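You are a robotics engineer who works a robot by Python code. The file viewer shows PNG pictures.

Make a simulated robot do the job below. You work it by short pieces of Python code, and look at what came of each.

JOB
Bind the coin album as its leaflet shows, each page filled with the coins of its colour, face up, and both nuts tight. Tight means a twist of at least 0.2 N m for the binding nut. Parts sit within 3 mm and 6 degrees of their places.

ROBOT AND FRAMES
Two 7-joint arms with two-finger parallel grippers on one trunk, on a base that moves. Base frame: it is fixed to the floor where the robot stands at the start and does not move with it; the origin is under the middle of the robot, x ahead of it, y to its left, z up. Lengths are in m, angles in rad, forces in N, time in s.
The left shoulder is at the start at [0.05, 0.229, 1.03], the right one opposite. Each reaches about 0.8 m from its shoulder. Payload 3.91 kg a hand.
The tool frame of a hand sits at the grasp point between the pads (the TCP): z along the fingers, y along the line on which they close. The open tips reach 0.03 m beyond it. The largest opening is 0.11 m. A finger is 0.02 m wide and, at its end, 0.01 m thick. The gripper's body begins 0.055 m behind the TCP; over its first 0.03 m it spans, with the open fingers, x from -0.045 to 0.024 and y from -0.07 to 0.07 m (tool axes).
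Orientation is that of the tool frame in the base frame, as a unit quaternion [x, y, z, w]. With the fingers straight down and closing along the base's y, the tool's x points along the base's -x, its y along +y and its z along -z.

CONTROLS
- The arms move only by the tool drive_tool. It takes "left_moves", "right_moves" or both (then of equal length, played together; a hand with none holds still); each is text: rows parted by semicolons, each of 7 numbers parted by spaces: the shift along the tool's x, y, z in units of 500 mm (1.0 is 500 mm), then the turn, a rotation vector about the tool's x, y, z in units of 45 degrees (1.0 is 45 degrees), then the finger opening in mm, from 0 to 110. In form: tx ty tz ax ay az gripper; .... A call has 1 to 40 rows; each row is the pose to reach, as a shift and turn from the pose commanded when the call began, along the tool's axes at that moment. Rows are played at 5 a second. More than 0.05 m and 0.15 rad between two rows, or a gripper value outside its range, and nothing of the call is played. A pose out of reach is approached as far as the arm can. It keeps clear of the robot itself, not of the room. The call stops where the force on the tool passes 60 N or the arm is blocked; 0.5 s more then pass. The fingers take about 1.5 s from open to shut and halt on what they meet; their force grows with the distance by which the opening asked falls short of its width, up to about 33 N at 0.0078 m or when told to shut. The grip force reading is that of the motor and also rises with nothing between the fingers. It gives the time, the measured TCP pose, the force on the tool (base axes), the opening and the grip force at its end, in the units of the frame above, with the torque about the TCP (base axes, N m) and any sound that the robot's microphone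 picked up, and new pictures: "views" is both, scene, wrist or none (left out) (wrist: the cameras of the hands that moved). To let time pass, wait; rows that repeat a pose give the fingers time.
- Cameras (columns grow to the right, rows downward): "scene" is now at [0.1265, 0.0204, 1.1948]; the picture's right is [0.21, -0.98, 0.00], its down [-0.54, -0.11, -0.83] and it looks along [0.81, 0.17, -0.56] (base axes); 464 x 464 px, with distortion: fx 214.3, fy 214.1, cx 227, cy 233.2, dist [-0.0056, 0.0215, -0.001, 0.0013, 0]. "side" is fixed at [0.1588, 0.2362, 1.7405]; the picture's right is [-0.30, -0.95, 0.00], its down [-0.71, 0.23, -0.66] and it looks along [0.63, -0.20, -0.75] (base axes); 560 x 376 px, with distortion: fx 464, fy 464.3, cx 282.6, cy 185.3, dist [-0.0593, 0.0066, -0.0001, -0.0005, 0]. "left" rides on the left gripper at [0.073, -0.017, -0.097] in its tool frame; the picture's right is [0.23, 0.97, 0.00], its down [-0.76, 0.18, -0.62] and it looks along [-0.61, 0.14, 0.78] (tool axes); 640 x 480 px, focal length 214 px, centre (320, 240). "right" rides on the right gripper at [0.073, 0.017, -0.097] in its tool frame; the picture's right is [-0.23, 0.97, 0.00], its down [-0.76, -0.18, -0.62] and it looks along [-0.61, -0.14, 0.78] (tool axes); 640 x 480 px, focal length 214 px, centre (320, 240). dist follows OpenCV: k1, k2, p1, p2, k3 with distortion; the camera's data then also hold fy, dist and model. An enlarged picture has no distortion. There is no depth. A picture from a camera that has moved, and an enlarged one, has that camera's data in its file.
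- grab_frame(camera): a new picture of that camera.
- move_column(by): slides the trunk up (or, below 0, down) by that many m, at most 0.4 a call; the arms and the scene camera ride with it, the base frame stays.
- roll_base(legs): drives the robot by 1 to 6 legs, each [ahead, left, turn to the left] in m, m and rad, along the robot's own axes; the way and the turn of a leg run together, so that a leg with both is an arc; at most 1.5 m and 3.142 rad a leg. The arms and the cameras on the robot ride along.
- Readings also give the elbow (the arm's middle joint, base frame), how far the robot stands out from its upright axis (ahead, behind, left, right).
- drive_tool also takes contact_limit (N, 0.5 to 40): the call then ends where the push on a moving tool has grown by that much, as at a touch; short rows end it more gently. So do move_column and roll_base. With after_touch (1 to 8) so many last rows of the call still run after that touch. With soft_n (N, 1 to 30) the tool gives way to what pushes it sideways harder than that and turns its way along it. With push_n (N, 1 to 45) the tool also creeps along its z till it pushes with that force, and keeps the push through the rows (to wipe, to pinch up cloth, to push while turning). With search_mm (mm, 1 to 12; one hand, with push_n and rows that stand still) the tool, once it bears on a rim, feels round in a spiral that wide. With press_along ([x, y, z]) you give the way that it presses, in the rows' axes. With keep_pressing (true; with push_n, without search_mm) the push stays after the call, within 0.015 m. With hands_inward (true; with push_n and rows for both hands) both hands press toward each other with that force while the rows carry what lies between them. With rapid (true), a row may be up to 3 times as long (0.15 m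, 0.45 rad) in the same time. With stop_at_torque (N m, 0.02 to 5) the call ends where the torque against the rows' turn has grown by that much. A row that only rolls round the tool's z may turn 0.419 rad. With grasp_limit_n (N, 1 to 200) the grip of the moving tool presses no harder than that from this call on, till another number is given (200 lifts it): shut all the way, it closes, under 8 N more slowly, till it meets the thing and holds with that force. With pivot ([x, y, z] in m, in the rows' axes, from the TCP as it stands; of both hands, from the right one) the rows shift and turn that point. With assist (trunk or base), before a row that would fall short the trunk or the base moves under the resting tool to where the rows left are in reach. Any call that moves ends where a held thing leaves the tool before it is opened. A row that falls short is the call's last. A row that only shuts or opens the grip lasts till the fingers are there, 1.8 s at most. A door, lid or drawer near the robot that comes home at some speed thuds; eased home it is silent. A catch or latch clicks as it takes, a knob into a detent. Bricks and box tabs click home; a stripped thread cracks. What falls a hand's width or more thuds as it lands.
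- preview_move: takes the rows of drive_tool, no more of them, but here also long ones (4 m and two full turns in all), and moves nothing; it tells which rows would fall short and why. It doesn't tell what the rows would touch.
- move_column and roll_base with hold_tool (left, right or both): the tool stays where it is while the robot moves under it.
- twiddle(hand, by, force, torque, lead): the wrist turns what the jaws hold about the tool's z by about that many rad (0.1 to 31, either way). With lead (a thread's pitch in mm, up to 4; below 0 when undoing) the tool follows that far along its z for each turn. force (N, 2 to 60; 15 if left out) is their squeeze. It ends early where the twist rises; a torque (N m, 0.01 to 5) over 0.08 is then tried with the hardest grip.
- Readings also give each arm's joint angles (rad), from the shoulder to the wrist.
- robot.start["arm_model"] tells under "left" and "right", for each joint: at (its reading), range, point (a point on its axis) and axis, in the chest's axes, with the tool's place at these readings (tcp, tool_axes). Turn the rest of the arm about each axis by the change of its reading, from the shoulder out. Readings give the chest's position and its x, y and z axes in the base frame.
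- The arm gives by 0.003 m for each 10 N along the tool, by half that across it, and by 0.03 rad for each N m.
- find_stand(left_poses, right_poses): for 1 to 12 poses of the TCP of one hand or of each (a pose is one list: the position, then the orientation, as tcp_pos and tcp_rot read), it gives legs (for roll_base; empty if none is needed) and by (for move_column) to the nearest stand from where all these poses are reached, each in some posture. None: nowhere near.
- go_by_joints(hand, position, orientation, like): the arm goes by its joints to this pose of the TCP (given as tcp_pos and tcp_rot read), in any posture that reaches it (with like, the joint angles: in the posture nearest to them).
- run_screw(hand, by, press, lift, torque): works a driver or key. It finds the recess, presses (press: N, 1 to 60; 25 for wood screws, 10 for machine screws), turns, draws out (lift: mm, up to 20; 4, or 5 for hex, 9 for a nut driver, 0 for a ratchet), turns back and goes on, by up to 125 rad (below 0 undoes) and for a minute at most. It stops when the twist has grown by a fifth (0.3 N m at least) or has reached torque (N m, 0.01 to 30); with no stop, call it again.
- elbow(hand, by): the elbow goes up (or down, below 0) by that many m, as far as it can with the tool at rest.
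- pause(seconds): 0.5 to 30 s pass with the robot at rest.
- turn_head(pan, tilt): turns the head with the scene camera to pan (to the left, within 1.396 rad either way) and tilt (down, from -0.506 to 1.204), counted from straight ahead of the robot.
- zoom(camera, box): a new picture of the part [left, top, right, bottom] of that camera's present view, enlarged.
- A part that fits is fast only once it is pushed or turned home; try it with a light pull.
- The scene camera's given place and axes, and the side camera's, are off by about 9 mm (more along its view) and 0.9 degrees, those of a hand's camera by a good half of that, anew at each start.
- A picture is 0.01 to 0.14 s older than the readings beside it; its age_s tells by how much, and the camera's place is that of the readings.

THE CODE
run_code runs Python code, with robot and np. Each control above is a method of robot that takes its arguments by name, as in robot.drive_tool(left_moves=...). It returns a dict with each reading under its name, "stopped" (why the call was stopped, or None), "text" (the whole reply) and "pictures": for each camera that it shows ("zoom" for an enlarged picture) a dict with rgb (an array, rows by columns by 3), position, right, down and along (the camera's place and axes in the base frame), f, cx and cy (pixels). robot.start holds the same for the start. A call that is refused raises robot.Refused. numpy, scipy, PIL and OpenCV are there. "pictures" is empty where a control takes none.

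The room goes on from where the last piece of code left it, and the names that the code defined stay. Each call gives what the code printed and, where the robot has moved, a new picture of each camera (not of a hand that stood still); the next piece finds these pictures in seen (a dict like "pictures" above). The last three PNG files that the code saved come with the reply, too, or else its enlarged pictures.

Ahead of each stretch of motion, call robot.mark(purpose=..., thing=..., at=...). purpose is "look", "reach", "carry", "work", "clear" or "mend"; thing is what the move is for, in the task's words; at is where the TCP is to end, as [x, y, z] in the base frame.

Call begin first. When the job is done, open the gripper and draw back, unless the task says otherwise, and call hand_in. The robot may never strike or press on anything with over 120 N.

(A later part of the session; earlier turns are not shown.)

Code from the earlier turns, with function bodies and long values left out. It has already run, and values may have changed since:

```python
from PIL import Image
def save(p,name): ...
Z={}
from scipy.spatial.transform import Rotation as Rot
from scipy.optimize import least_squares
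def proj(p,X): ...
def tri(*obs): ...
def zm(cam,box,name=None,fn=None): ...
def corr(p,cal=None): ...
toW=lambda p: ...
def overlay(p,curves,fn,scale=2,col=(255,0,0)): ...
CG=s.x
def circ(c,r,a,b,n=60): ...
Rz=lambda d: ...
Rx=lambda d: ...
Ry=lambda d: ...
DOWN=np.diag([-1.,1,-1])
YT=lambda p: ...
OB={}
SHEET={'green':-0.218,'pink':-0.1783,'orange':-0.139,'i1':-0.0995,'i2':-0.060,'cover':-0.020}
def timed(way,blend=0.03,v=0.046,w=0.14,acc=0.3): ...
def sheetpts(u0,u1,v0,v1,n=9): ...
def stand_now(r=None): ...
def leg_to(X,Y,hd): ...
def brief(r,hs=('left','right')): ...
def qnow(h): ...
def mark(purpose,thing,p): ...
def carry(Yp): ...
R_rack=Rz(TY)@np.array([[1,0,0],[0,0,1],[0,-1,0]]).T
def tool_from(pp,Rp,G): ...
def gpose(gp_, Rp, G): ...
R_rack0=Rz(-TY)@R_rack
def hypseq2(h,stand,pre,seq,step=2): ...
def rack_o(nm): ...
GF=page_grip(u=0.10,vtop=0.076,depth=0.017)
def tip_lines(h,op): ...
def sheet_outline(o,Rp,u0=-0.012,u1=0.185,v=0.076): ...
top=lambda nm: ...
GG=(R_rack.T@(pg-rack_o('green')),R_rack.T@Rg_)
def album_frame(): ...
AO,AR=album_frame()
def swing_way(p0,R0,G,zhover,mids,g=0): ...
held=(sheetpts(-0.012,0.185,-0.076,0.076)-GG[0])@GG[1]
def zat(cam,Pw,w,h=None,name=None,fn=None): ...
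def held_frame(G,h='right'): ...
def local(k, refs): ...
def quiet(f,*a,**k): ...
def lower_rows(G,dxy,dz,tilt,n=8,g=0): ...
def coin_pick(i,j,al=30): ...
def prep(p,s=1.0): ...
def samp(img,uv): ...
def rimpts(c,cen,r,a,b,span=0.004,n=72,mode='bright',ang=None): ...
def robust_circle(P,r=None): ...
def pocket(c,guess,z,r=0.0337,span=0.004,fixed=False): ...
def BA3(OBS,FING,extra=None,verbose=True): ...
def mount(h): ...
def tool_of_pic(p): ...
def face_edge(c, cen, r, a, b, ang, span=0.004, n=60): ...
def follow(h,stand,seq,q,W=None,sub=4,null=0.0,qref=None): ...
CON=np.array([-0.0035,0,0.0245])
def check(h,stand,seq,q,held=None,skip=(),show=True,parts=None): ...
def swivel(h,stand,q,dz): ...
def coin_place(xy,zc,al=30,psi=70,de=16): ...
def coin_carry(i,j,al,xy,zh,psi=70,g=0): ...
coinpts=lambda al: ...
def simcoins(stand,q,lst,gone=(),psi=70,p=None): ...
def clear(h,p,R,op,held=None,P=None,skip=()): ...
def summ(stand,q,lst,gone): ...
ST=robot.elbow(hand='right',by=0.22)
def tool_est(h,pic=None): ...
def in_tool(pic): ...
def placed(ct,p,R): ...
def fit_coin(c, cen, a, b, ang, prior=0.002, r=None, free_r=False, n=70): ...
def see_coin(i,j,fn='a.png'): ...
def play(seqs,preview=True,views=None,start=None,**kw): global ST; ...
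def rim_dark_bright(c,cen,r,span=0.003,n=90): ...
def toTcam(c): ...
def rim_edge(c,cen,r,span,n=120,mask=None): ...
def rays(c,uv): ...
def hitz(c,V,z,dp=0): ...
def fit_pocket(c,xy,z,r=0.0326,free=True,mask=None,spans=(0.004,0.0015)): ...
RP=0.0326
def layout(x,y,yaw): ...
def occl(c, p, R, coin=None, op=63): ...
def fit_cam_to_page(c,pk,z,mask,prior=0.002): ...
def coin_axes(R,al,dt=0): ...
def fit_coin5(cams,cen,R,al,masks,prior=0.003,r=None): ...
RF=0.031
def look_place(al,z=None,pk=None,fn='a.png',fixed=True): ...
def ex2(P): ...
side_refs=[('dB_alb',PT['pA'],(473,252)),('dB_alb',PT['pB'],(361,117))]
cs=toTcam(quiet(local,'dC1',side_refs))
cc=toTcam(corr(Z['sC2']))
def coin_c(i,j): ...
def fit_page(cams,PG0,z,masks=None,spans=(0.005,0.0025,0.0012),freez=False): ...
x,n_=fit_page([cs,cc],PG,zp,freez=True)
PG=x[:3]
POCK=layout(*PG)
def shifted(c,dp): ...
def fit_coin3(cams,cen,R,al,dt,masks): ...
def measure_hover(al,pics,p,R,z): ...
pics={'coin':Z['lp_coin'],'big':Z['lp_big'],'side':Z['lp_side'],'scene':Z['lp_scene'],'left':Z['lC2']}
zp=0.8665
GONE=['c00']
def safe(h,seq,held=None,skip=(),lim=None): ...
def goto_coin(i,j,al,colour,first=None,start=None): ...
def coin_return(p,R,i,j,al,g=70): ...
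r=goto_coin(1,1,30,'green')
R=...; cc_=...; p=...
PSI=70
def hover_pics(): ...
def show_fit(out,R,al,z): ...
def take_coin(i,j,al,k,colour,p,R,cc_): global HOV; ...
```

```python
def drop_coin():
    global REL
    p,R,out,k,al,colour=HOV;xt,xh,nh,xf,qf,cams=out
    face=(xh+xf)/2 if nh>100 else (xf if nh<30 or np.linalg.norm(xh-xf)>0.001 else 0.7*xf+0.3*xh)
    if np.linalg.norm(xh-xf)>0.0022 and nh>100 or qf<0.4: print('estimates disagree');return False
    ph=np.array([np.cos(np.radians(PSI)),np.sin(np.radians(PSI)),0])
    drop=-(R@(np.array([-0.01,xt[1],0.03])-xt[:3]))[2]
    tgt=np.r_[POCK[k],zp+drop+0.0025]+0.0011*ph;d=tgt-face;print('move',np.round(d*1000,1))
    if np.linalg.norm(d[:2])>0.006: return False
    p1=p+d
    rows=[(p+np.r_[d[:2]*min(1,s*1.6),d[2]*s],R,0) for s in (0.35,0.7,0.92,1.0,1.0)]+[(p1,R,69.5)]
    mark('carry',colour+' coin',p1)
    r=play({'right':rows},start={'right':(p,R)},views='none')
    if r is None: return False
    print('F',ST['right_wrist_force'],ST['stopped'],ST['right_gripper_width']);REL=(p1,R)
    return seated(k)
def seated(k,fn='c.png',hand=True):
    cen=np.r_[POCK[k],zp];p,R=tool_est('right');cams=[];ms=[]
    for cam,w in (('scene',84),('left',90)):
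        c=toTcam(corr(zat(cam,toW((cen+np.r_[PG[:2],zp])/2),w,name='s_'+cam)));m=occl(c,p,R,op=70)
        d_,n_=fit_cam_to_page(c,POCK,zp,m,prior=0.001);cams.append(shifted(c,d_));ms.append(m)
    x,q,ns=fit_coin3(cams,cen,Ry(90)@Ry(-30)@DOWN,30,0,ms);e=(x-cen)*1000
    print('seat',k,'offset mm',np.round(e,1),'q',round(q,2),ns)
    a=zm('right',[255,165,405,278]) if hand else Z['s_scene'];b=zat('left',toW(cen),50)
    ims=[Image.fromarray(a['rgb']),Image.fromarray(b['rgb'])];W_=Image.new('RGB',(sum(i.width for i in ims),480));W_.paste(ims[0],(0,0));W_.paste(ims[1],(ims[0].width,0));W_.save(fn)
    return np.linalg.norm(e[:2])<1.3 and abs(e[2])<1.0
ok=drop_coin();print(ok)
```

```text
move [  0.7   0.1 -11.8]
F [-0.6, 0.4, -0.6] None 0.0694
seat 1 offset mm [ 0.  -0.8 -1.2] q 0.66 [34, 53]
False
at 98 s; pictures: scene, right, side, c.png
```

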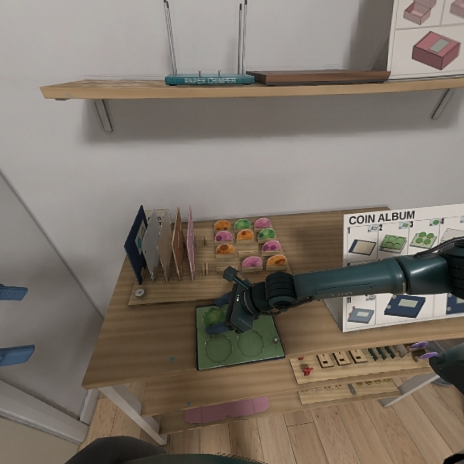

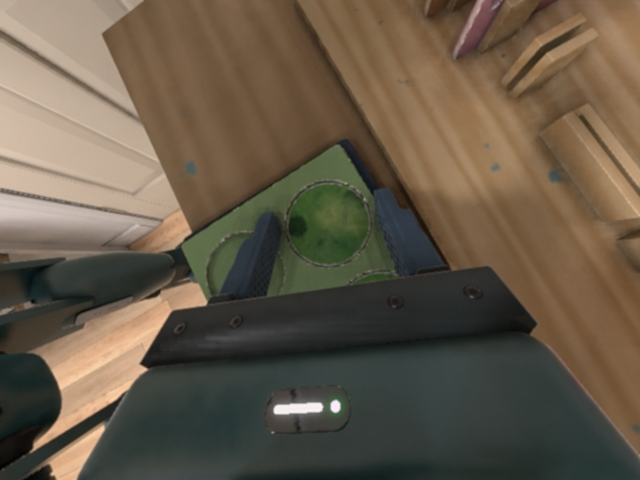

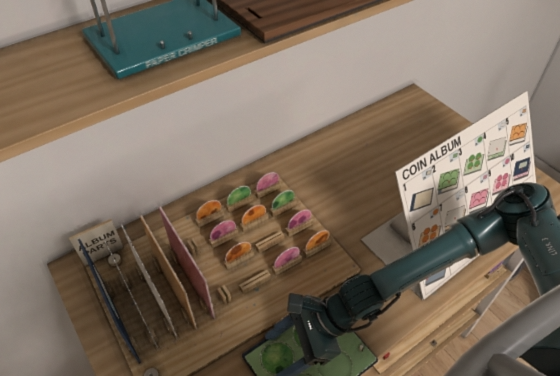

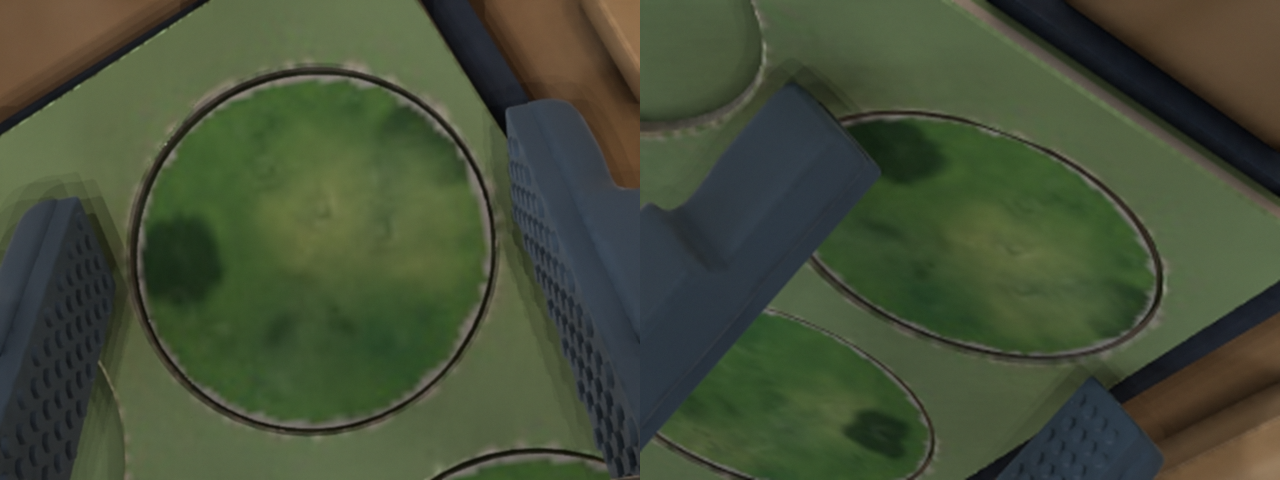

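```python
import inspect
OFFS=0.0014
def drop_coin():
    global REL
    p,R,out,k,al,colour=HOV;xt,xh,nh,xf,qf,cams=out
    face=(xh+xf)/2 if nh>100 else (xf if nh<30 or np.linalg.norm(xh-xf)>0.001 else 0.7*xf+0.3*xh)
    if np.linalg.norm((xh-xf)[:2])>0.0015 and nh>100 or qf<0.4: print('estimates disagree');return False
    ph=np.array([np.cos(np.radians(PSI)),np.sin(np.radians(PSI)),0])
    drop=-(R@(np.array([-0.01,xt[1],0.03])-xt[:3]))[2]
    tgt=np.r_[POCK[k],zp+drop+0.0025]+OFFS*ph;d=tgt-face;print('move',np.round(d*1000,1))
    if np.linalg.norm(d[:2])>0.006: return False
    p1=p+d
    rows=[(p+np.r_[d[:2]*min(1,s*1.6),d[2]*s],R,0) for s in (0.35,0.7,0.92,1.0,1.0)]+[(p1,R,69.5)]
    mark('carry',colour+' coin',p1)
    r=play({'right':rows},start={'right':(p,R)},views='none')
    if r is None: return False
    print('F',ST['right_wrist_force'],ST['stopped'],ST['right_gripper_width']);REL=(p1,R)
    return seated(k)
def seated(k,fn='c.png',hand=True):
    cen=np.r_[POCK[k],zp];p,R=tool_est('right');cams=[];ms=[]
    for cam,w in (('scene',84),('left',90)):
        c=toTcam(corr(zat(cam,toW((cen+np.r_[PG[:2],zp])/2),w,name='s_'+cam)));m=occl(c,p,R,op=70)
        d_,n_=fit_cam_to_page(c,POCK,zp,m,prior=0.001);cams.append(shifted(c,d_));ms.append(m)
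    x,q,ns=fit_coin3(cams,cen,Ry(90)@Ry(-30)@DOWN,30,0,ms);e=(x-cen)*1000
    print('seat',k,'offset mm',np.round(e,1),'q',round(q,2),ns)
    a=zm('right',[255,165,405,278]) if hand else Z['s_scene'];b=zat('left',toW(cen),50)
    ims=[Image.fromarray(a['rgb']),Image.fromarray(b['rgb'])];W_=Image.new('RGB',(sum(i.width for i in ims),480));W_.paste(ims[0],(0,0));W_.paste(ims[1],(ims[0].width,0));W_.save(fn)
    return np.linalg.norm(e[:2])<1.4 and -2.2<e[2]<0.5
r=goto_coin(2,2,30,'green')
if r is not None:
    p,R,cc_,q=see_coin(2,2);zat('scene',toW([0.18,-0.58,1.13]),160,fn='b.png')
    cp,cR=coin_pick(2,2,30);safe('right',timed([(p,R,70),(cp,cR,70)]),skip=['c22'])
```

```text
18 rows; err 0.0; marg 0.45 j4@0; fing 17 c21@17; body 69 c12@17; cam 62 c02@17; wrist 67 leaflet@15; arm 26 leaflet@17 | elb [ 0.02 -0.66  1.24]
t 102.7 stopped: None stand [-0.33  -0.272 11.613  1.255]
right T [ 0.3536 -0.5107  0.9603] z [ 0.4978 -0.0178 -0.8671] w 0.0694 gf 0.0 F [0.6 0.9 0.2] M [-0.02  0.02 -0.02] q [1.517, 0.846, -1.918, 1.292, -1.939, 0.817, -2.217] elb [ 0.02 -0.66  1.24]
>> right joints allow a turn about the tool's z of: [5.411, -0.873]
coin 2 2 offset mm [ 3.  -1.  -1.4] fit 0.69
4 rows; err 0.0; marg 0.65 j3@0; fing 2 c21@1; body 23 c12@3; cam 13 c02@3; wrist 64 c12@3; arm 13 leaflet@3 | elb [ 0.04 -0.63  1.21]
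TOO CLOSE ['arm']
at 103 s; pictures: scene, right, side, a.png, b.png
```

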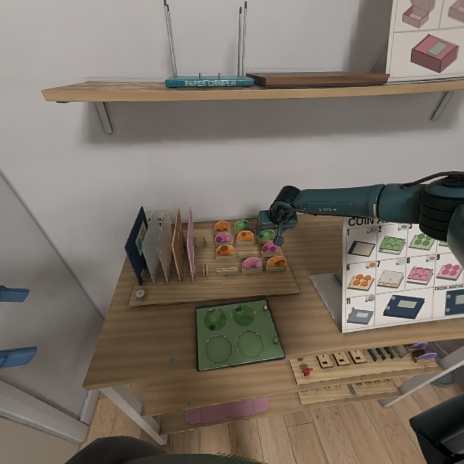

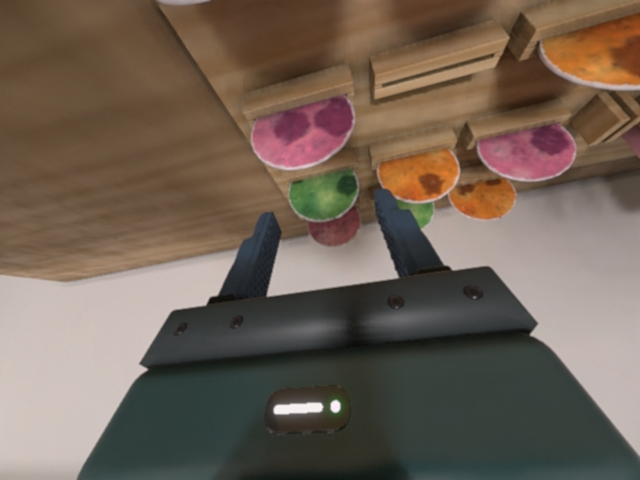

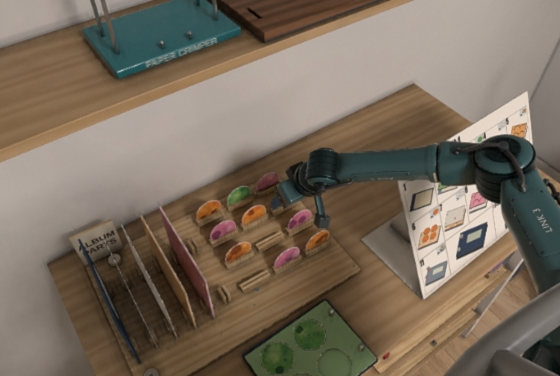

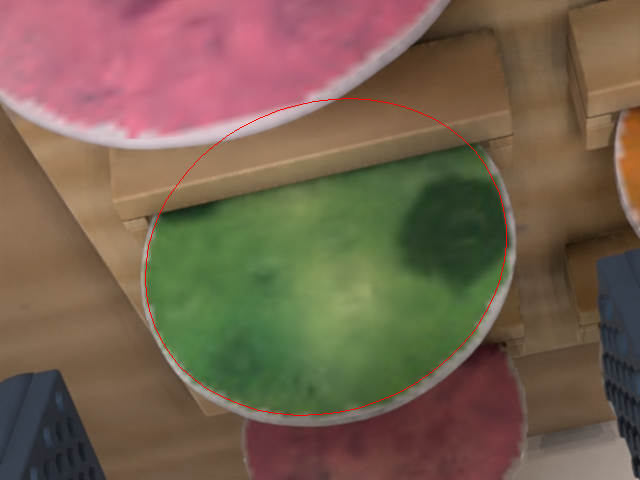

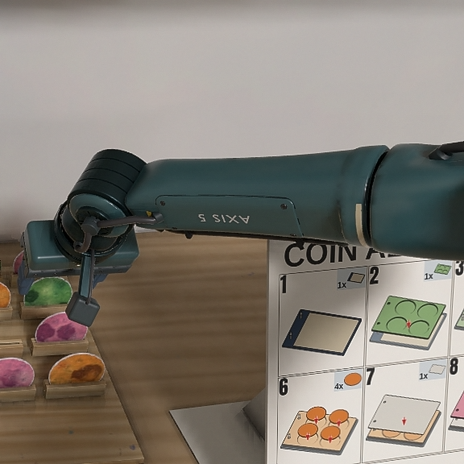

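```python
def clear_elbow(i,j,al,need=0.03):
    global ST
    p,R=tool_est('right');cp,cR=coin_pick(i,j,al);sq=timed([(p,R,70),(cp,cR,70)]);skip=GONE+['c%d%d'%(i,j)]
    for dz in (0,0.04,0.06,0.08,0.1):
        q=swivel('right',stand_now(),qnow('right'),dz) if dz else qnow('right')
        check('right',stand_now(),sq,q,skip=skip,show=False)
        if check.best['arm'][0]>need: break
    print('elbow up by',dz,'clear',round(check.best['arm'][0],3))
    if dz: ST=robot.elbow(hand='right',by=dz);brief(ST,['right'])
    return dz
clear_elbow(2,2,30,need=0.04)
p,R,cc_,q=see_coin(2,2)
cp,cR=coin_pick(2,2,30)
if safe('right',timed([(p,R,70),(cp,cR,70)]),skip=['c22'],lim={'fing':0.0005}): h=take_coin(2,2,30,2,'green',p,R,cc_)
```

```text
elbow up by 0.1 clear 0.038
t 104.2 stopped: None stand [-0.33  -0.271 11.613  1.255]
right T [ 0.3538 -0.5105  0.9602] z [ 0.4977 -0.0165 -0.8672] w 0.0694 gf 0.0 F [ 0.3 -0.2 -0.7] M [ 0.03 -0.02  0.02] q [1.84, 0.656, -2.559, 1.29, -1.613, 0.511, -2.112] elb [ 0.04 -0.62  1.31]
>> right hand out of reach, approached as far as the arm can: row 1
coin 2 2 offset mm [ 2.5 -0.8 -1.4] fit 0.76
4 rows; err 0.0; marg 0.02 j3@0; fing 2 c21@1; body 23 c12@3; cam 13 c02@3; wrist 64 c12@3; arm 37 leaflet@3 | elb [ 0.06 -0.59  1.26]
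grip 0.0622 9.8 [0.4, 0.1, -1.1] None
19 rows; err 0.1; marg 0.23 j4@15; fing 29 c21@0; body 82 leaflet@6; cam 77 c02@0; wrist 78 leaflet@0; held 21 c12@2; arm 52 leaflet@0 | elb [-0.09 -0.76  1.21]
t 111.2 stopped: None stand [-0.331 -0.273 11.613  1.257]
right T [ 0.0271 -0.3887  0.9071] z [ 0.2362  0.6512 -0.7212] w 0.0622 gf 9.9 F [ 0.2 -0.1  0.3] M [-0.02 -0.02 -0.03] q [1.051, 1.304, -1.878, 2.227, -2.492, 0.304, 0.312] elb [-0.09 -0.76  1.2 ]
>> right joints allow a turn about the tool's z of: [4.014, -3.665]
in tool [-3.1 -0.5 23.1] tilt -0.3 q 0.64 | hand [ 0.031  -0.376   0.8887] 285 [-0.6 -0.1  0.1] | fixed [ 0.0311 -0.3763  0.8896] 0.56 [39, 35, 43]
   [('side', [-0.4, -0.0, 0.0], 233), ('scene', [-0.2, 0.1, 0.3], 329), ('left', [-0.3, 0.1, 0.5], 253)]
pocket [ 0.0319 -0.3744]
at 111 s; pictures: scene, right, side, b.png, a.png
```

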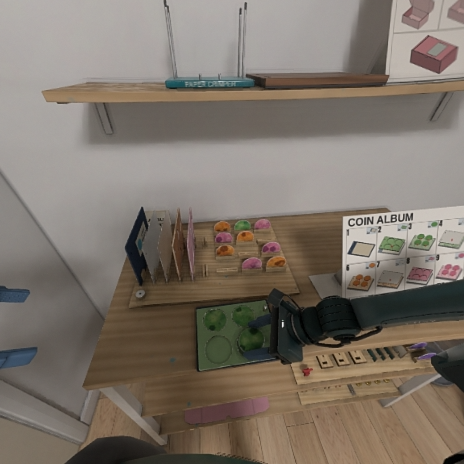

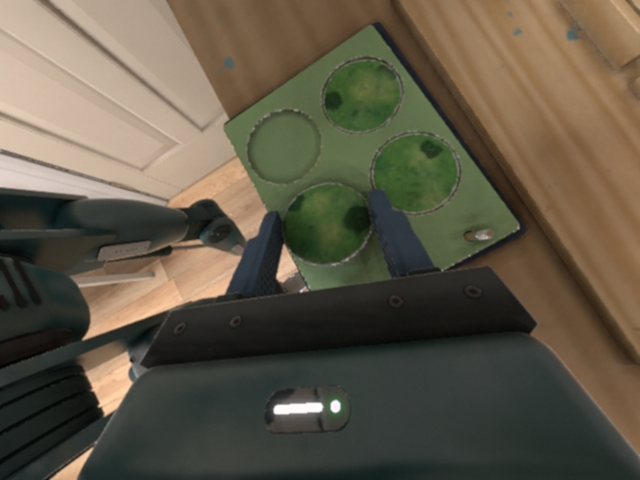

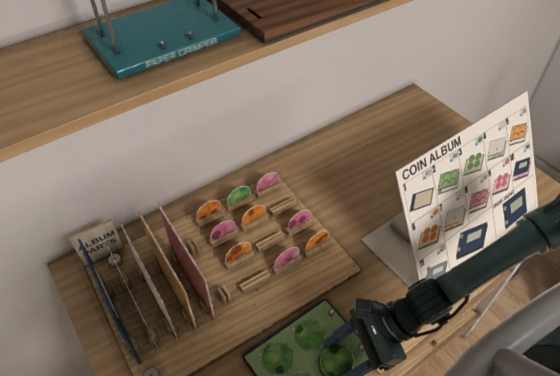

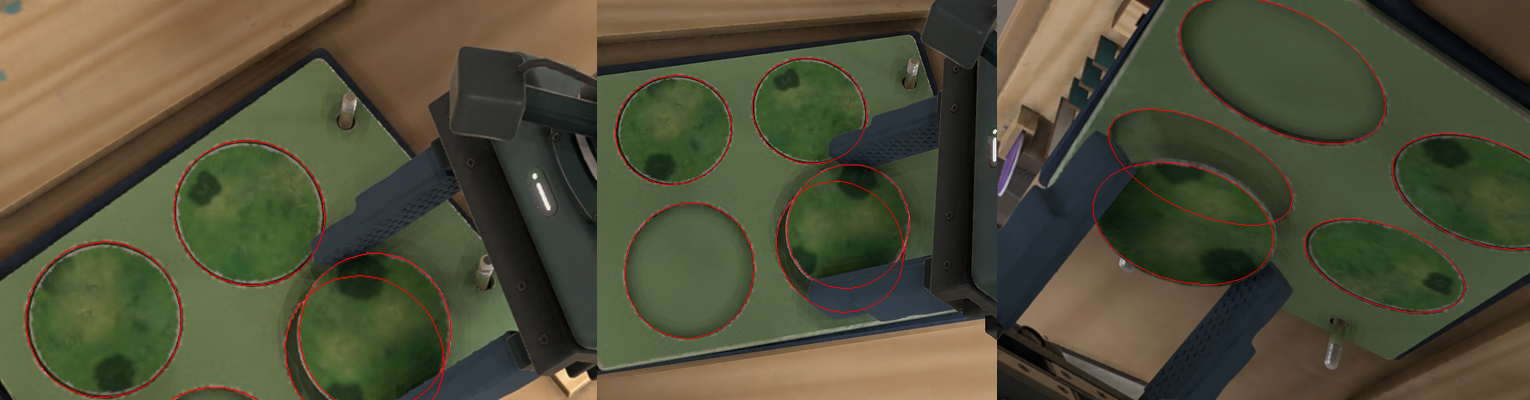

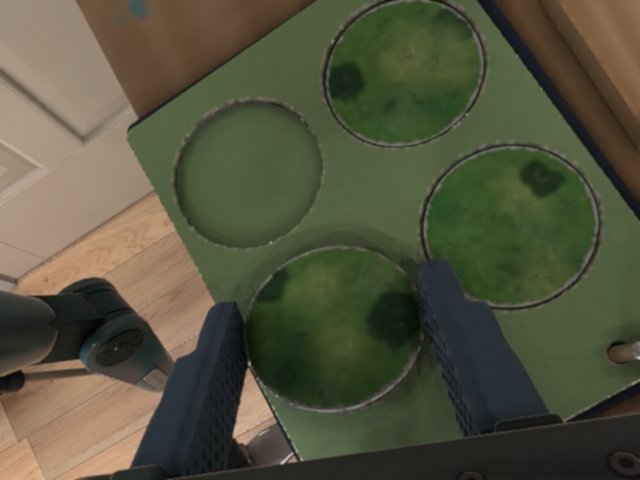

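```python
ok=drop_coin()
if ok:
    cp,cR=coin_pick(3,1,40);p,R=tool_est('right')
    safe('right',timed(coin_return(p,R,3,1,40)+[(cp,cR,70)],blend=0.02)[2:],skip=['c31'])
    r=goto_coin(3,1,40,'green')
    if r is not None: p,R,cc_,q=see_coin(3,1)
```

```text
move [  1.2   3.  -10.4]
F [-0.2, 0.1, 1.0] None 0.0694
seat 2 offset mm [-0.2 -0.5 -0.2] q 0.53 [41, 55]
19 rows; err 0.1; marg 0.23 j4@0; fing 3 c30@18; body 12 c20@18; cam 7 c10@18; wrist 54 c21@18; arm 76 leaflet@16 | elb [ 0.07 -0.52  1.19]
18 rows; err 0.0; marg 0.23 j4@0; fing 13 c21@15; body 56 c12@17; cam 32 c01@17; wrist 91 c10@17; arm 77 leaflet@17 | elb [ 0.06 -0.57  1.24]
t 117.0 stopped: None stand [-0.33  -0.272 11.613  1.251]
right T [ 0.411  -0.4365  0.9512] z [ 0.6397 -0.0269 -0.7681] w 0.0694 gf 0.0 F [0.1 0.1 0.5] M [0.01 0.01 0.02] q [1.552, 0.538, -2.142, 1.038, -2.012, 0.63, -1.95] elb [ 0.06 -0.57  1.24]
>> right joints allow a turn about the tool's z of: [5.585, -1.047]
coin 3 1 offset mm [ 1.7 -0.4  0.3] fit 0.46
at 117 s; pictures: scene, right, side, c.png, a.png
```

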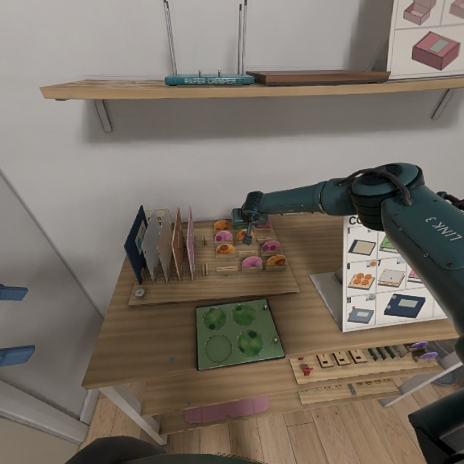

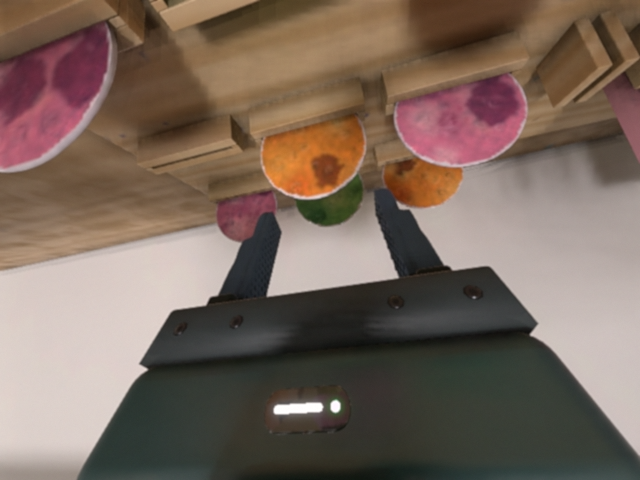

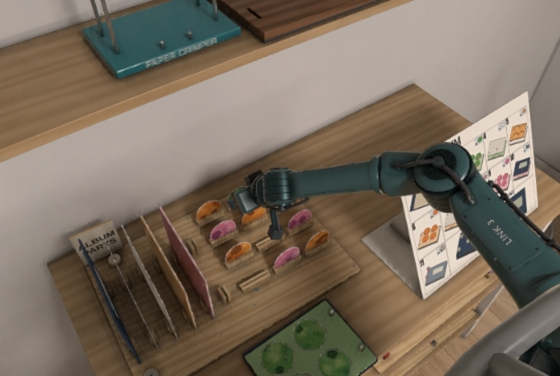

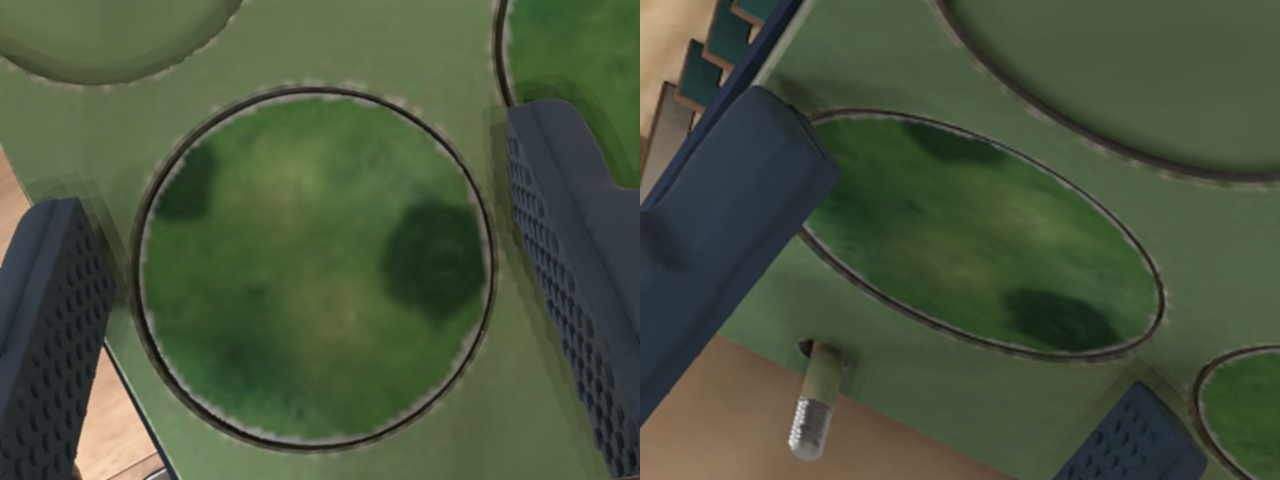

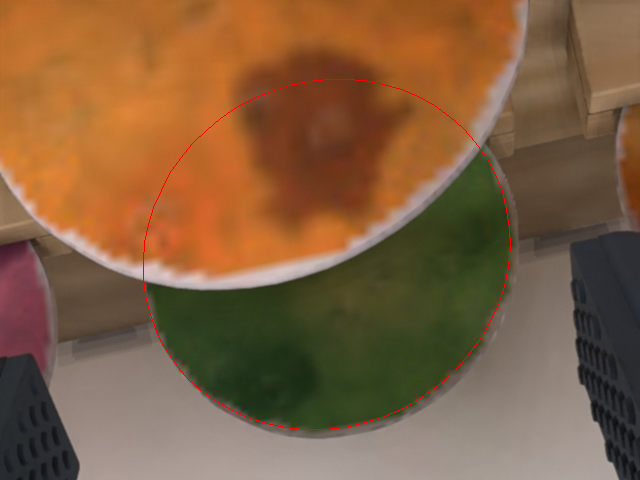

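```python
h=take_coin(3,1,40,3,'green',p,R,cc_)
```

```text
grip 0.0625 9.6 [0.5, 0.3, 1.3] None
19 rows; err 0.0; marg 0.25 j4@15; fing 27 c32@0; body 76 pink@7; cam 59 c01@0; wrist 115 c12@0; held 22 c21@2; arm 85 leaflet@0 | elb [-0.01 -0.69  1.17]
t 123.9 stopped: None stand [-0.33  -0.271 11.613  1.251]
right T [ 0.028  -0.3074  0.91  ] z [ 0.1898  0.5252 -0.8295] w 0.0625 gf 10.0 F [ 0.6 -0.8  0. ] M [-0.02  0.03 -0.02] q [1.147, 0.967, -1.833, 2.238, -2.47, 0.733, 0.548] elb [-0.01 -0.69  1.16]
>> right joints allow a turn about the tool's z of: [3.665, -4.189]
in tool [-3.9 -0.2 23.4] tilt -1.9 q 0.74 | hand [ 0.0308 -0.2978  0.8889] 131 [0.5 0.3 0.5] | fixed [ 0.0335 -0.3049  0.8832] 0.79 [0, 47]
   [('side', [-0.4, 0.2, 0.0], 73), ('scene', [-0.2, 0.2, -0.1], 10), ('left', [-0.1, -0.0, 0.4], 198)]
pocket [ 0.0306 -0.2964]
at 124 s; pictures: scene, right, side, b.png, a.png
```

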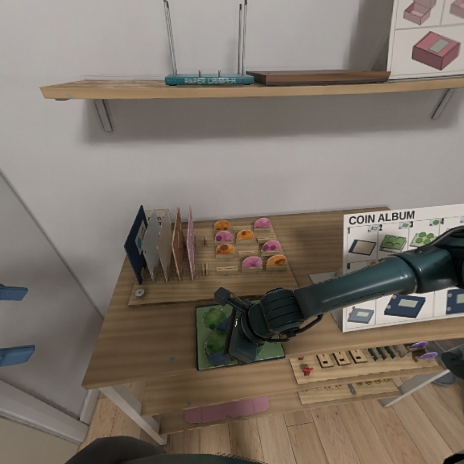

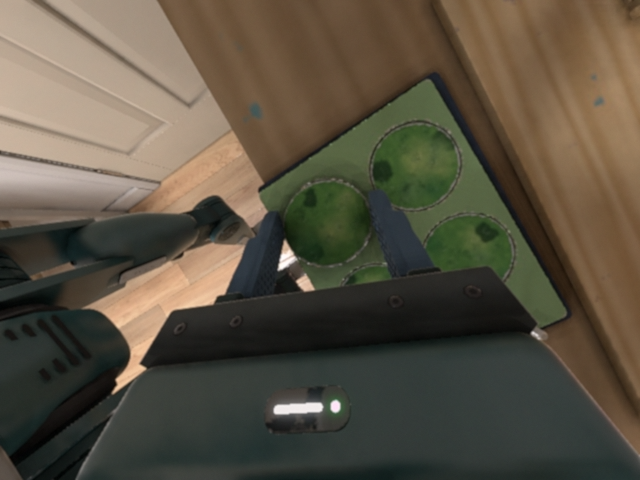

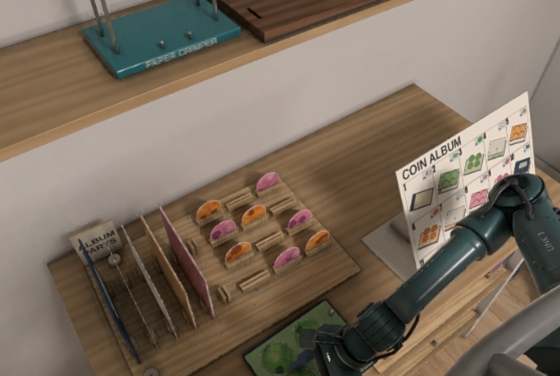

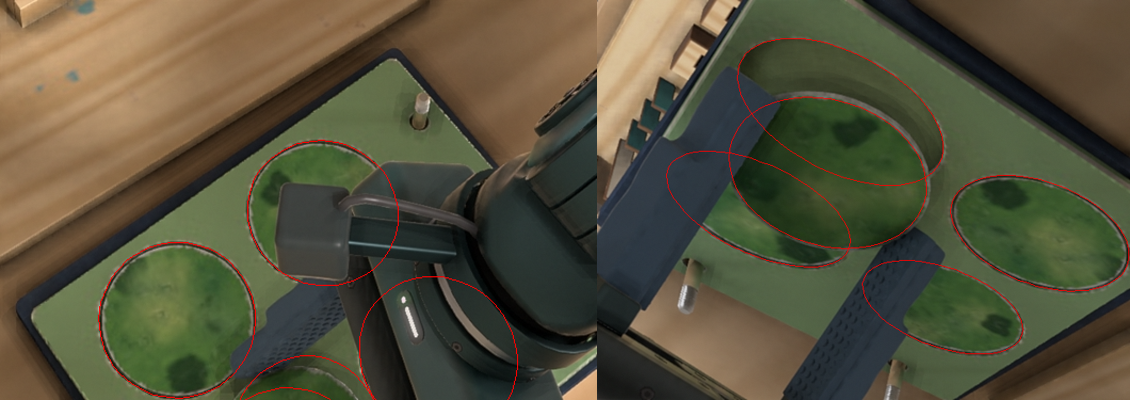

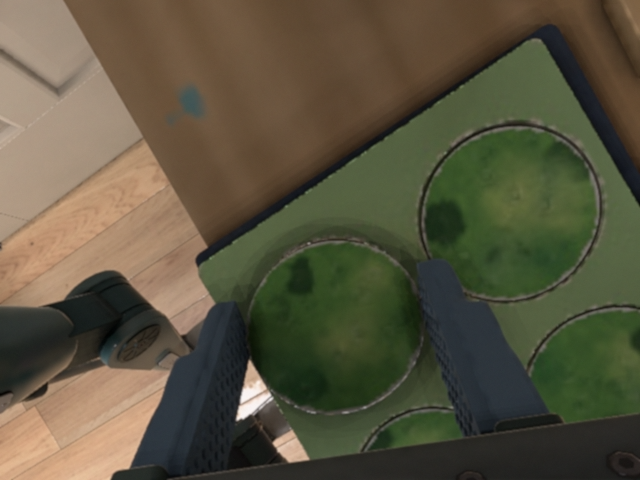

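```python
def measure_hover(al,pics,p,R,z):
    nrm,a_,b_=coin_axes(R,al)
    ct=in_tool(pics['coin']);xt,q=fit_coin5([ct],CON+R.T@nrm*0.0013,np.eye(3),al,[None])
    cen=p+R@xt[:3];ch=placed(in_tool(pics['big']),p,R)
    dp,nh=fit_cam_to_page(ch,POCK,z,occl(ch,p,R,circ(cen,0.0338,a_,b_)))
    xh=cen+dp;cams=[];ms=[];info=[]
    for k in ('side','scene','left'):
        c=toTcam(corr(pics[k]));m=occl(c,p+dp*(nh>100),R,circ(cen+dp*(nh>100),0.0338,a_,b_))
        d_,n_=fit_cam_to_page(c,POCK,z,m,prior=0.001);c=shifted(c,d_);info.append((k,np.round(d_*1000,1).tolist(),n_))
        if n_>40: cams.append(c);ms.append(occl(c,p+dp*(nh>100),R))
    x0=xh if nh>100 else cen
    xf,qf,ns=fit_coin3(cams,x0,R,al,xt[3],ms)
    if sum(n>=18 for n in ns)<2:
        xf,qf,ns=fit_coin3(cams+[placed(ct,p+dp,R)],xh,R,al,xt[3],ms+[lambda P:np.zeros(len(P),bool)])
    print('in tool',np.round(xt[:3]*1000,1),'tilt',round(xt[3],1),'q',round(q,2),'| hand',xh,nh,np.round(dp*1000,1),'| fixed',xf,round(qf,2),ns);print('  ',info)
    return xt,xh,nh,xf,qf,cams
pics,p,R=hover_pics();out=measure_hover(40,pics,p,R,zp);HOV=(p,R,out,3,40,'green')
ok=drop_coin();print(ok)
```

```text
in tool [-3.9 -0.2 23.3] tilt -2.2 q 0.69 | hand [ 0.0308 -0.2978  0.8891] 130 [0.5 0.3 0.5] | fixed [ 0.0308 -0.2978  0.8885] 0.67 [1, 45, 72]
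   [('side', [-0.4, 0.2, 0.0], 74), ('scene', [-0.2, 0.2, -0.1], 10), ('left', [-0.1, -0.0, 0.4], 196)]
move [  0.3   2.7 -10.8]
F [-0.4, -0.4, -1.2] None 0.0692
seat 3 offset mm [ 0.3 -0.5 -1.2] q 0.58 [15, 56]
True
at 125 s; pictures: scene, right, side, c.png
```

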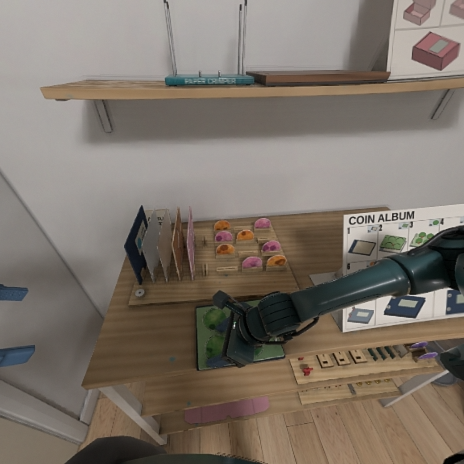

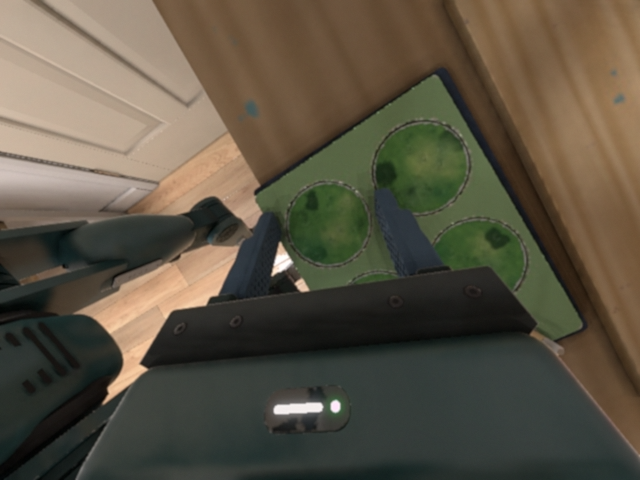

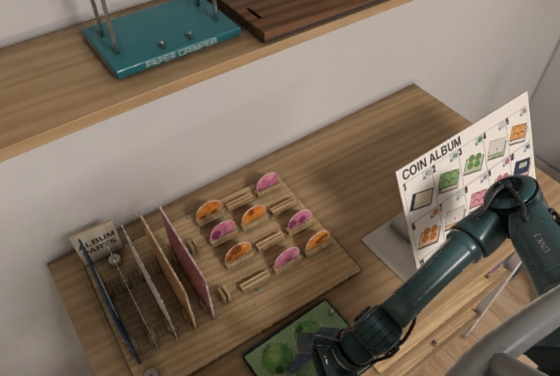

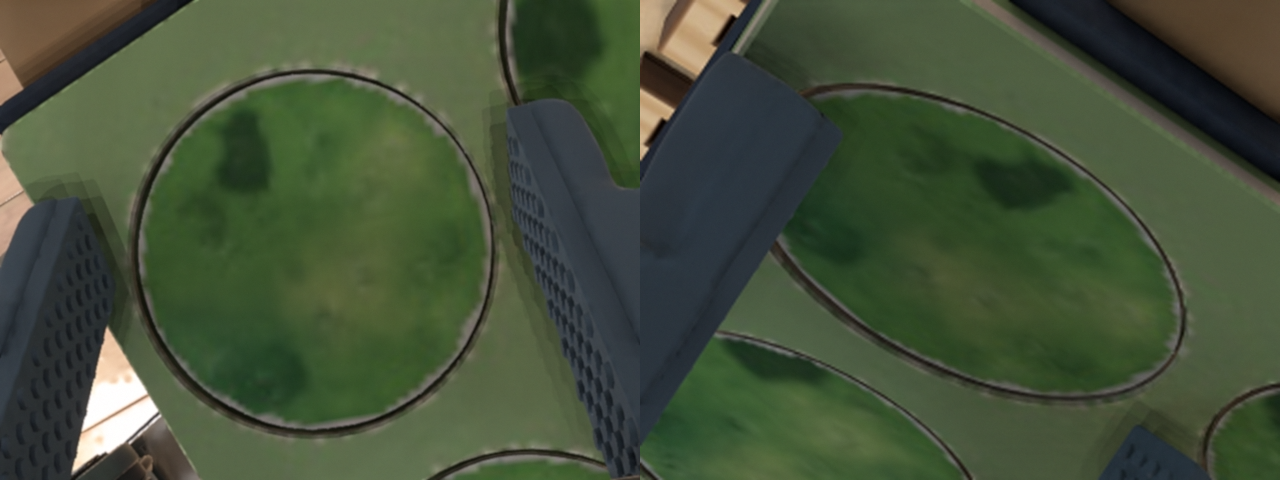

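```python
SHEET.update(pink=-0.1780,orange=-0.1380,i1=-0.098,i2=-0.058,cover=-0.018)
def rack_o(nm): return YT([0.0835,SHEET[nm],0.9428 if nm!='cover' else 0.9468])
def goto_sheet(nm,label,G,mid=None):
    p,R=tool_est('right');gp,Rp=tool_from(rack_o(nm),R_rack,G);pre=gp-Rp[:,2]*0.05
    rv=Rot.from_matrix(Rp@R.T).as_rotvec();Ri=lambda s:Rot.from_rotvec(rv*s).as_matrix()@R
    g0=ST['right_gripper_width']*1000
    way=[(p,R,g0),(p+[0.01,0,0.05],R,g0),(np.array([0.17,(p[1]+2*pre[1])/3,1.06]),Ri(0.7),40),(pre+[-0.02,0,0.012],Rp,26),(pre,Rp,26)]
    seq=timed(way,blend=0.03)
    if not safe('right',seq[2:]+[(gp,Rp,26)],skip=[nm]): return None
    mark('reach',label,gp);r=play({'right':seq},start={'right':(p,R)},views='none')
    if r is not None: brief(ST,['right']);view_sheet(nm)
    return r
def view_sheet(nm):
    pic=zm('right',[215,40,455,250],'sheetpic');p,R=tool_est('right',pic);c=placed(in_tool(pic),p,R);vt=0.081 if nm=='cover' else 0.076
    overlay(c,[np.array([[u,vt,0] for u in np.linspace(-0.012,0.185,20)])@R_rack.T+rack_o(nm)],'a.png',scale=1);return c
r=goto_sheet('i1','interleaf',GF)
zm('scene',[185,285,300,385],'sD0','b.png')
```

```text
14 rows; err 0.0; marg 0.23 j4@0; fing 8 i2@13; body 19 cover@13; cam 116 shelf@10; wrist 81 i2@13; arm 93 leaflet@5 | elb [ 0.06 -0.4   1.2 ]
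t 128.9 stopped: None stand [-0.33  -0.272 11.613  1.253]
right T [ 0.313  -0.1603  1.066 ] z [ 0.5726 -0.0195 -0.8196] w 0.03 gf 0.0 F [ 0.1 -1.   0.7] M [-0.01  0.    0.01] q [1.466, 0.066, -1.491, 1.037, -2.276, 1.374, 1.265] elb [ 0.07 -0.42  1.22]
>> right joints allow a turn about the tool's z of: [1.92, -4.363]
at 129 s; pictures: scene, right, side, a.png, b.png
```

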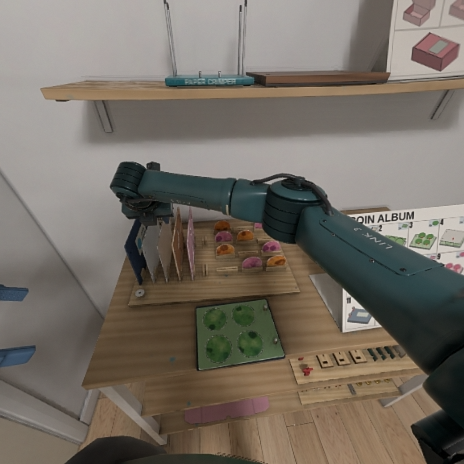

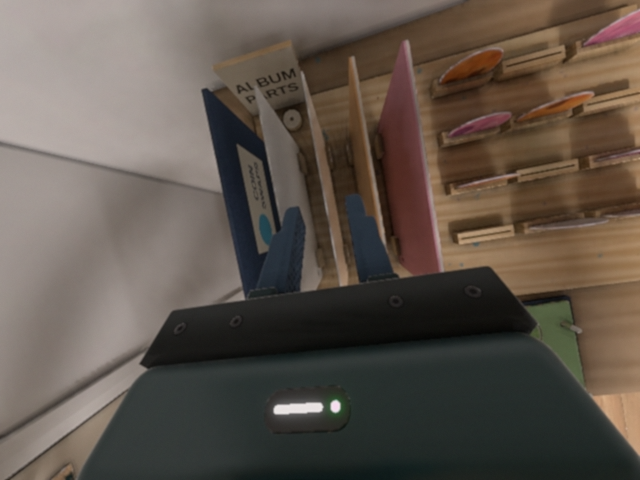

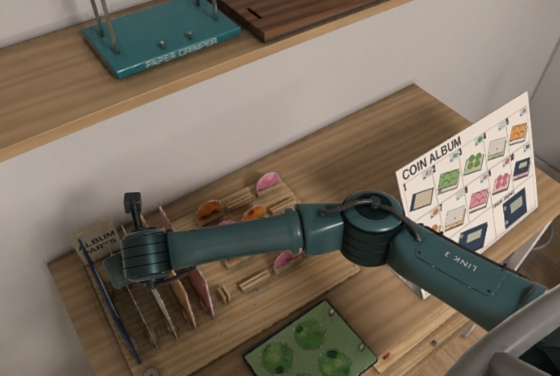

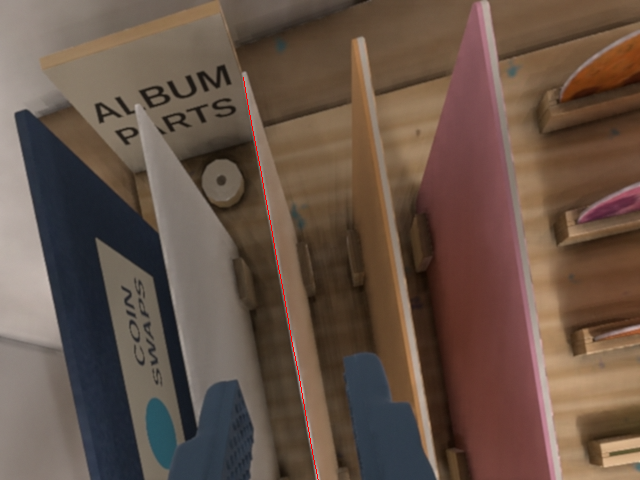

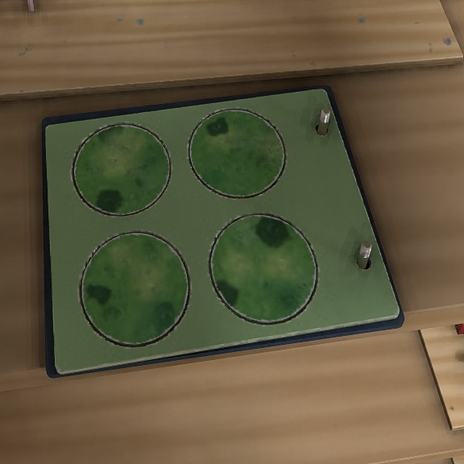

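```python
Z['rN2']=Z['sheetpic']
def grab_sheet(nm,label,G,wmax=0.008):
    global GG,held
    p,R=tool_est('right');gp,Rp=tool_from(rack_o(nm),R_rack,G);g0=ST['right_gripper_width']*1000
    seq=timed([(p,R,g0),(gp,Rp,g0,0.5)])+[(gp,Rp,0)]
    r=play({'right':seq},start={'right':(p,R)},views='none',grasp_limit_n=200)
    if r is None: return False
    print('grip',ST['right_gripper_width'],ST['right_grip_force'],ST['right_wrist_force'],ST['stopped'])
    if ST['stopped'] or ST['right_gripper_width']>wmax: return False
    GONE.append(nm);GG=G;mark('carry',label,(0.0,-0.34,0.89))
    r=play({'right':timed([(gp,Rp,0),(gp+[0,0,0.05],Rp,0,0.4)])},start={'right':(gp,Rp)},views='none');brief(ST,['right'])
    e=0.005 if nm=='cover' else 0
    held=(sheetpts(-0.012-e,0.185+e,-0.076-e,0.076+e)-G[0])@G[1];return True
def posts_now(key='posts_side'):
    pic=zm('side',[290,292,390,360],key);return toTcam(quiet(local,key,side_refs))
ok=grab_sheet('i1','interleaf',GF)
cs=posts_now();save(Z['posts_side'],'a.png')
```

```text
grip 0.0003 33.0 [-0.8, 0.7, 0.0] None
t 132.0 stopped: None stand [-0.329 -0.272 11.613  1.253]
right T [ 0.3397 -0.1628  1.0761] z [ 0.5698 -0.0255 -0.8214] w 0.0003 gf 32.5 F [-0.1  0.4 -0.2] M [0.01 0.02 0.  ] q [1.489, 0.007, -1.475, 0.853, -2.246, 1.319, 1.152] elb [ 0.07 -0.41  1.23]
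>> right joints allow a turn about the tool's z of: [2.094, -4.189]
at 132 s; pictures: scene, right, side, a.png
```

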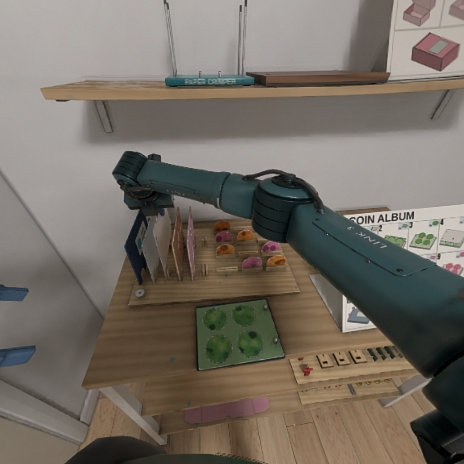

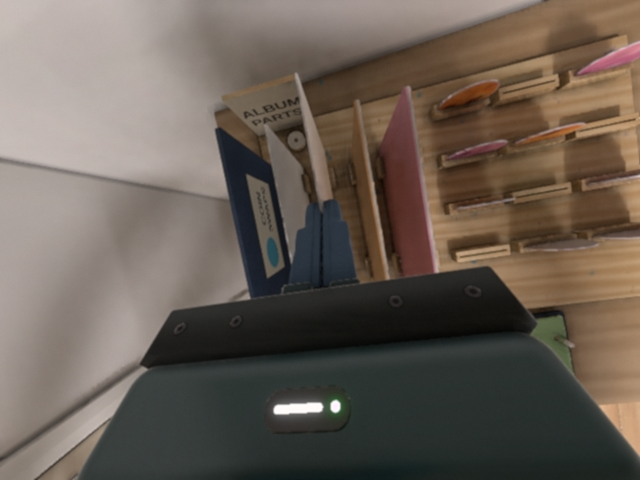

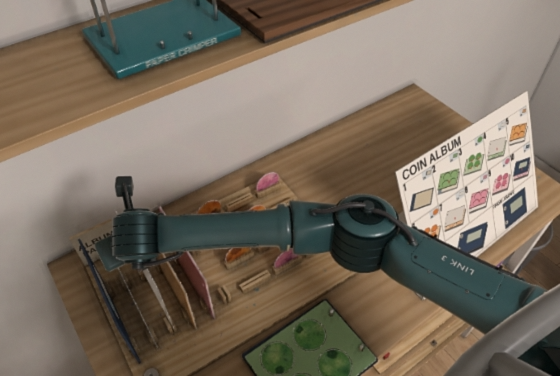

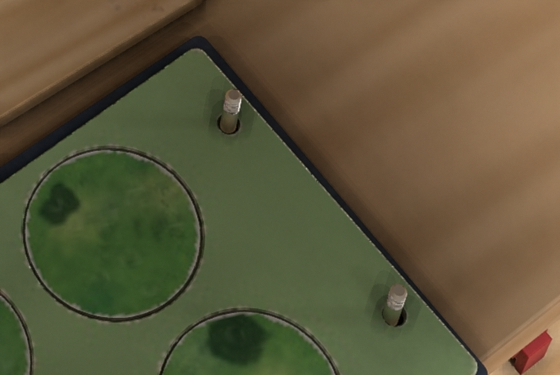

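```python
ZTIP=0.8877
def set_posts(cs,uvA,uvB):
    global PA,PB,AO,AR
    PA=hitz(cs,rays(cs,[uvA]),ZTIP)[0];PB=hitz(cs,rays(cs,[uvB]),ZTIP)[0]
    v=PA-PB;v/=np.linalg.norm(v);n=np.array([0,0,1.]);AO=(PA+PB)/2;AR=np.c_[np.cross(v,n),v,n]
    OB['album']=(np.r_[(AO+AR[:,0]*0.086)[:2],(0.857+ZS)/2],(0.104,0.082,(ZS-0.857)/2),AR);print('posts',PA,PB,np.linalg.norm(PA-PB))
ZS=zp
cc=toTcam(corr(Z['sD0']));print(tri((cs,(398,290)),(cc,(366,246))),tri((cs,(233,95)),(cc,(327,113))))
set_posts(cs,(398,290),(233,95))
def tilted(g): return Rot.from_rotvec(-AR[:,1]*np.radians(g)).as_matrix()@AR
BIAS=np.array([0.003,-0.001,0])
def swing_seq(p0,R0,G,zh,gam,mids=None):
    Rf=tilted(gam);o=np.r_[AO[:2],zh]+BIAS;tp=o+Rf@(G[0]+G[1][:,2]*0.03)
    mids=mids or [((0.085,(p0[1]-0.33)/2,1.045),70,10),((0.05,-0.33,0.995),90,50)]
    W=[(p,Rz(a)@Rx(-b)@R_rack0) for p,a,b in mids]+[(tp+[0,0,0.02],Rf),(tp,Rf)]
    way=[(p0,R0,0)]+[(*gpose(p,R,G),0) for p,R in W];way[-1]=way[-1]+(0.5,)
    return timed(way,v=0.042,w=0.13)
def back_and_swing(gam,t,back=0.24,dy=0.004,mids=None):
    global ST
    s0=stand_now();d=np.array([-back,dy,0]);B2=(s0[0]-back,s0[1]+dy,s0[2],s0[3]);p,R=tool_est('right');zh=ZTIP+0.007+t/2
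    seq=swing_seq(p+d,R,GG,zh,gam,mids);low=[(seq[-1][0]-[0,0,0.016],seq[-1][1],0),(seq[-1][0]-[0,0,0.016]-seq[-1][1][:,2]*0.04,seq[-1][1],0)]
    check('right',B2,seq,qnow('right'),held=held,skip=GONE);t_=hypseq2('right',B2,[],seq+low,step=1);print(t_)
    if 'every row' not in t_ or min(v[0] for v in check.best.values())<0.008: return None
    ST=robot.roll_base(legs=[leg_to(*B2[:3])]);brief(ST,[])
    if ST['stopped']: return None
    p,R=tool_est('right');Z['pre_scene']=zat('scene',toW(AO),60);Z['pre_left']=zat('left',toW(AO),80)
    seq=swing_seq(p,R,GG,zh,gam,mids)
    r=play({'right':seq},start={'right':(p,R)},views='none')
    if r is not None: brief(ST,['right'])
    return r
r=back_and_swing(6,0.0013)
if r is not None:
    for cam,w,fn in [('side',93,'a.png'),('scene',60,'b.png')]: zat(cam,toW(AO),w,name='H_'+cam,fn=fn)
    save(Z['pre_scene'],'c.png')
```

```text
(array([ 0.0271, -0.4346,  0.8859]), [0.3, 0.3]) (array([ 0.1184, -0.4367,  0.8823]), [0.1, 0.1])
posts [ 0.0268 -0.4342  0.8877] [ 0.1165 -0.4345  0.8877] 0.08967276962958093
25 rows; err 0.0; marg 0.00 j5@24; fing 21 album@24; body 18 album@23; cam 126 album@24; wrist 70 album@24; held 28 album@24; arm 102 album@24 | elb [-0.42 -0.61  0.97]
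every row is in reach
t 134.2 stopped: None stand [-0.57  -0.269 11.701  1.252]
t 139.7 stopped: None stand [-0.571 -0.269 11.701  1.252]
right T [-0.0104 -0.3532  0.9033] z [0.8227 0.5655 0.0585] w 0.0003 gf 33.5 F [0.4 0.4 0.2] M [ 0.01  0.03 -0.02] q [0.073, 0.494, -0.471, 1.485, -2.738, -0.284, -1.407] elb [-0.41 -0.61  0.98]
>> right joints allow a turn about the tool's z of: [4.887, -1.571]
at 140 s; pictures: scene, right, left, side, a.png, b.png, c.png
```

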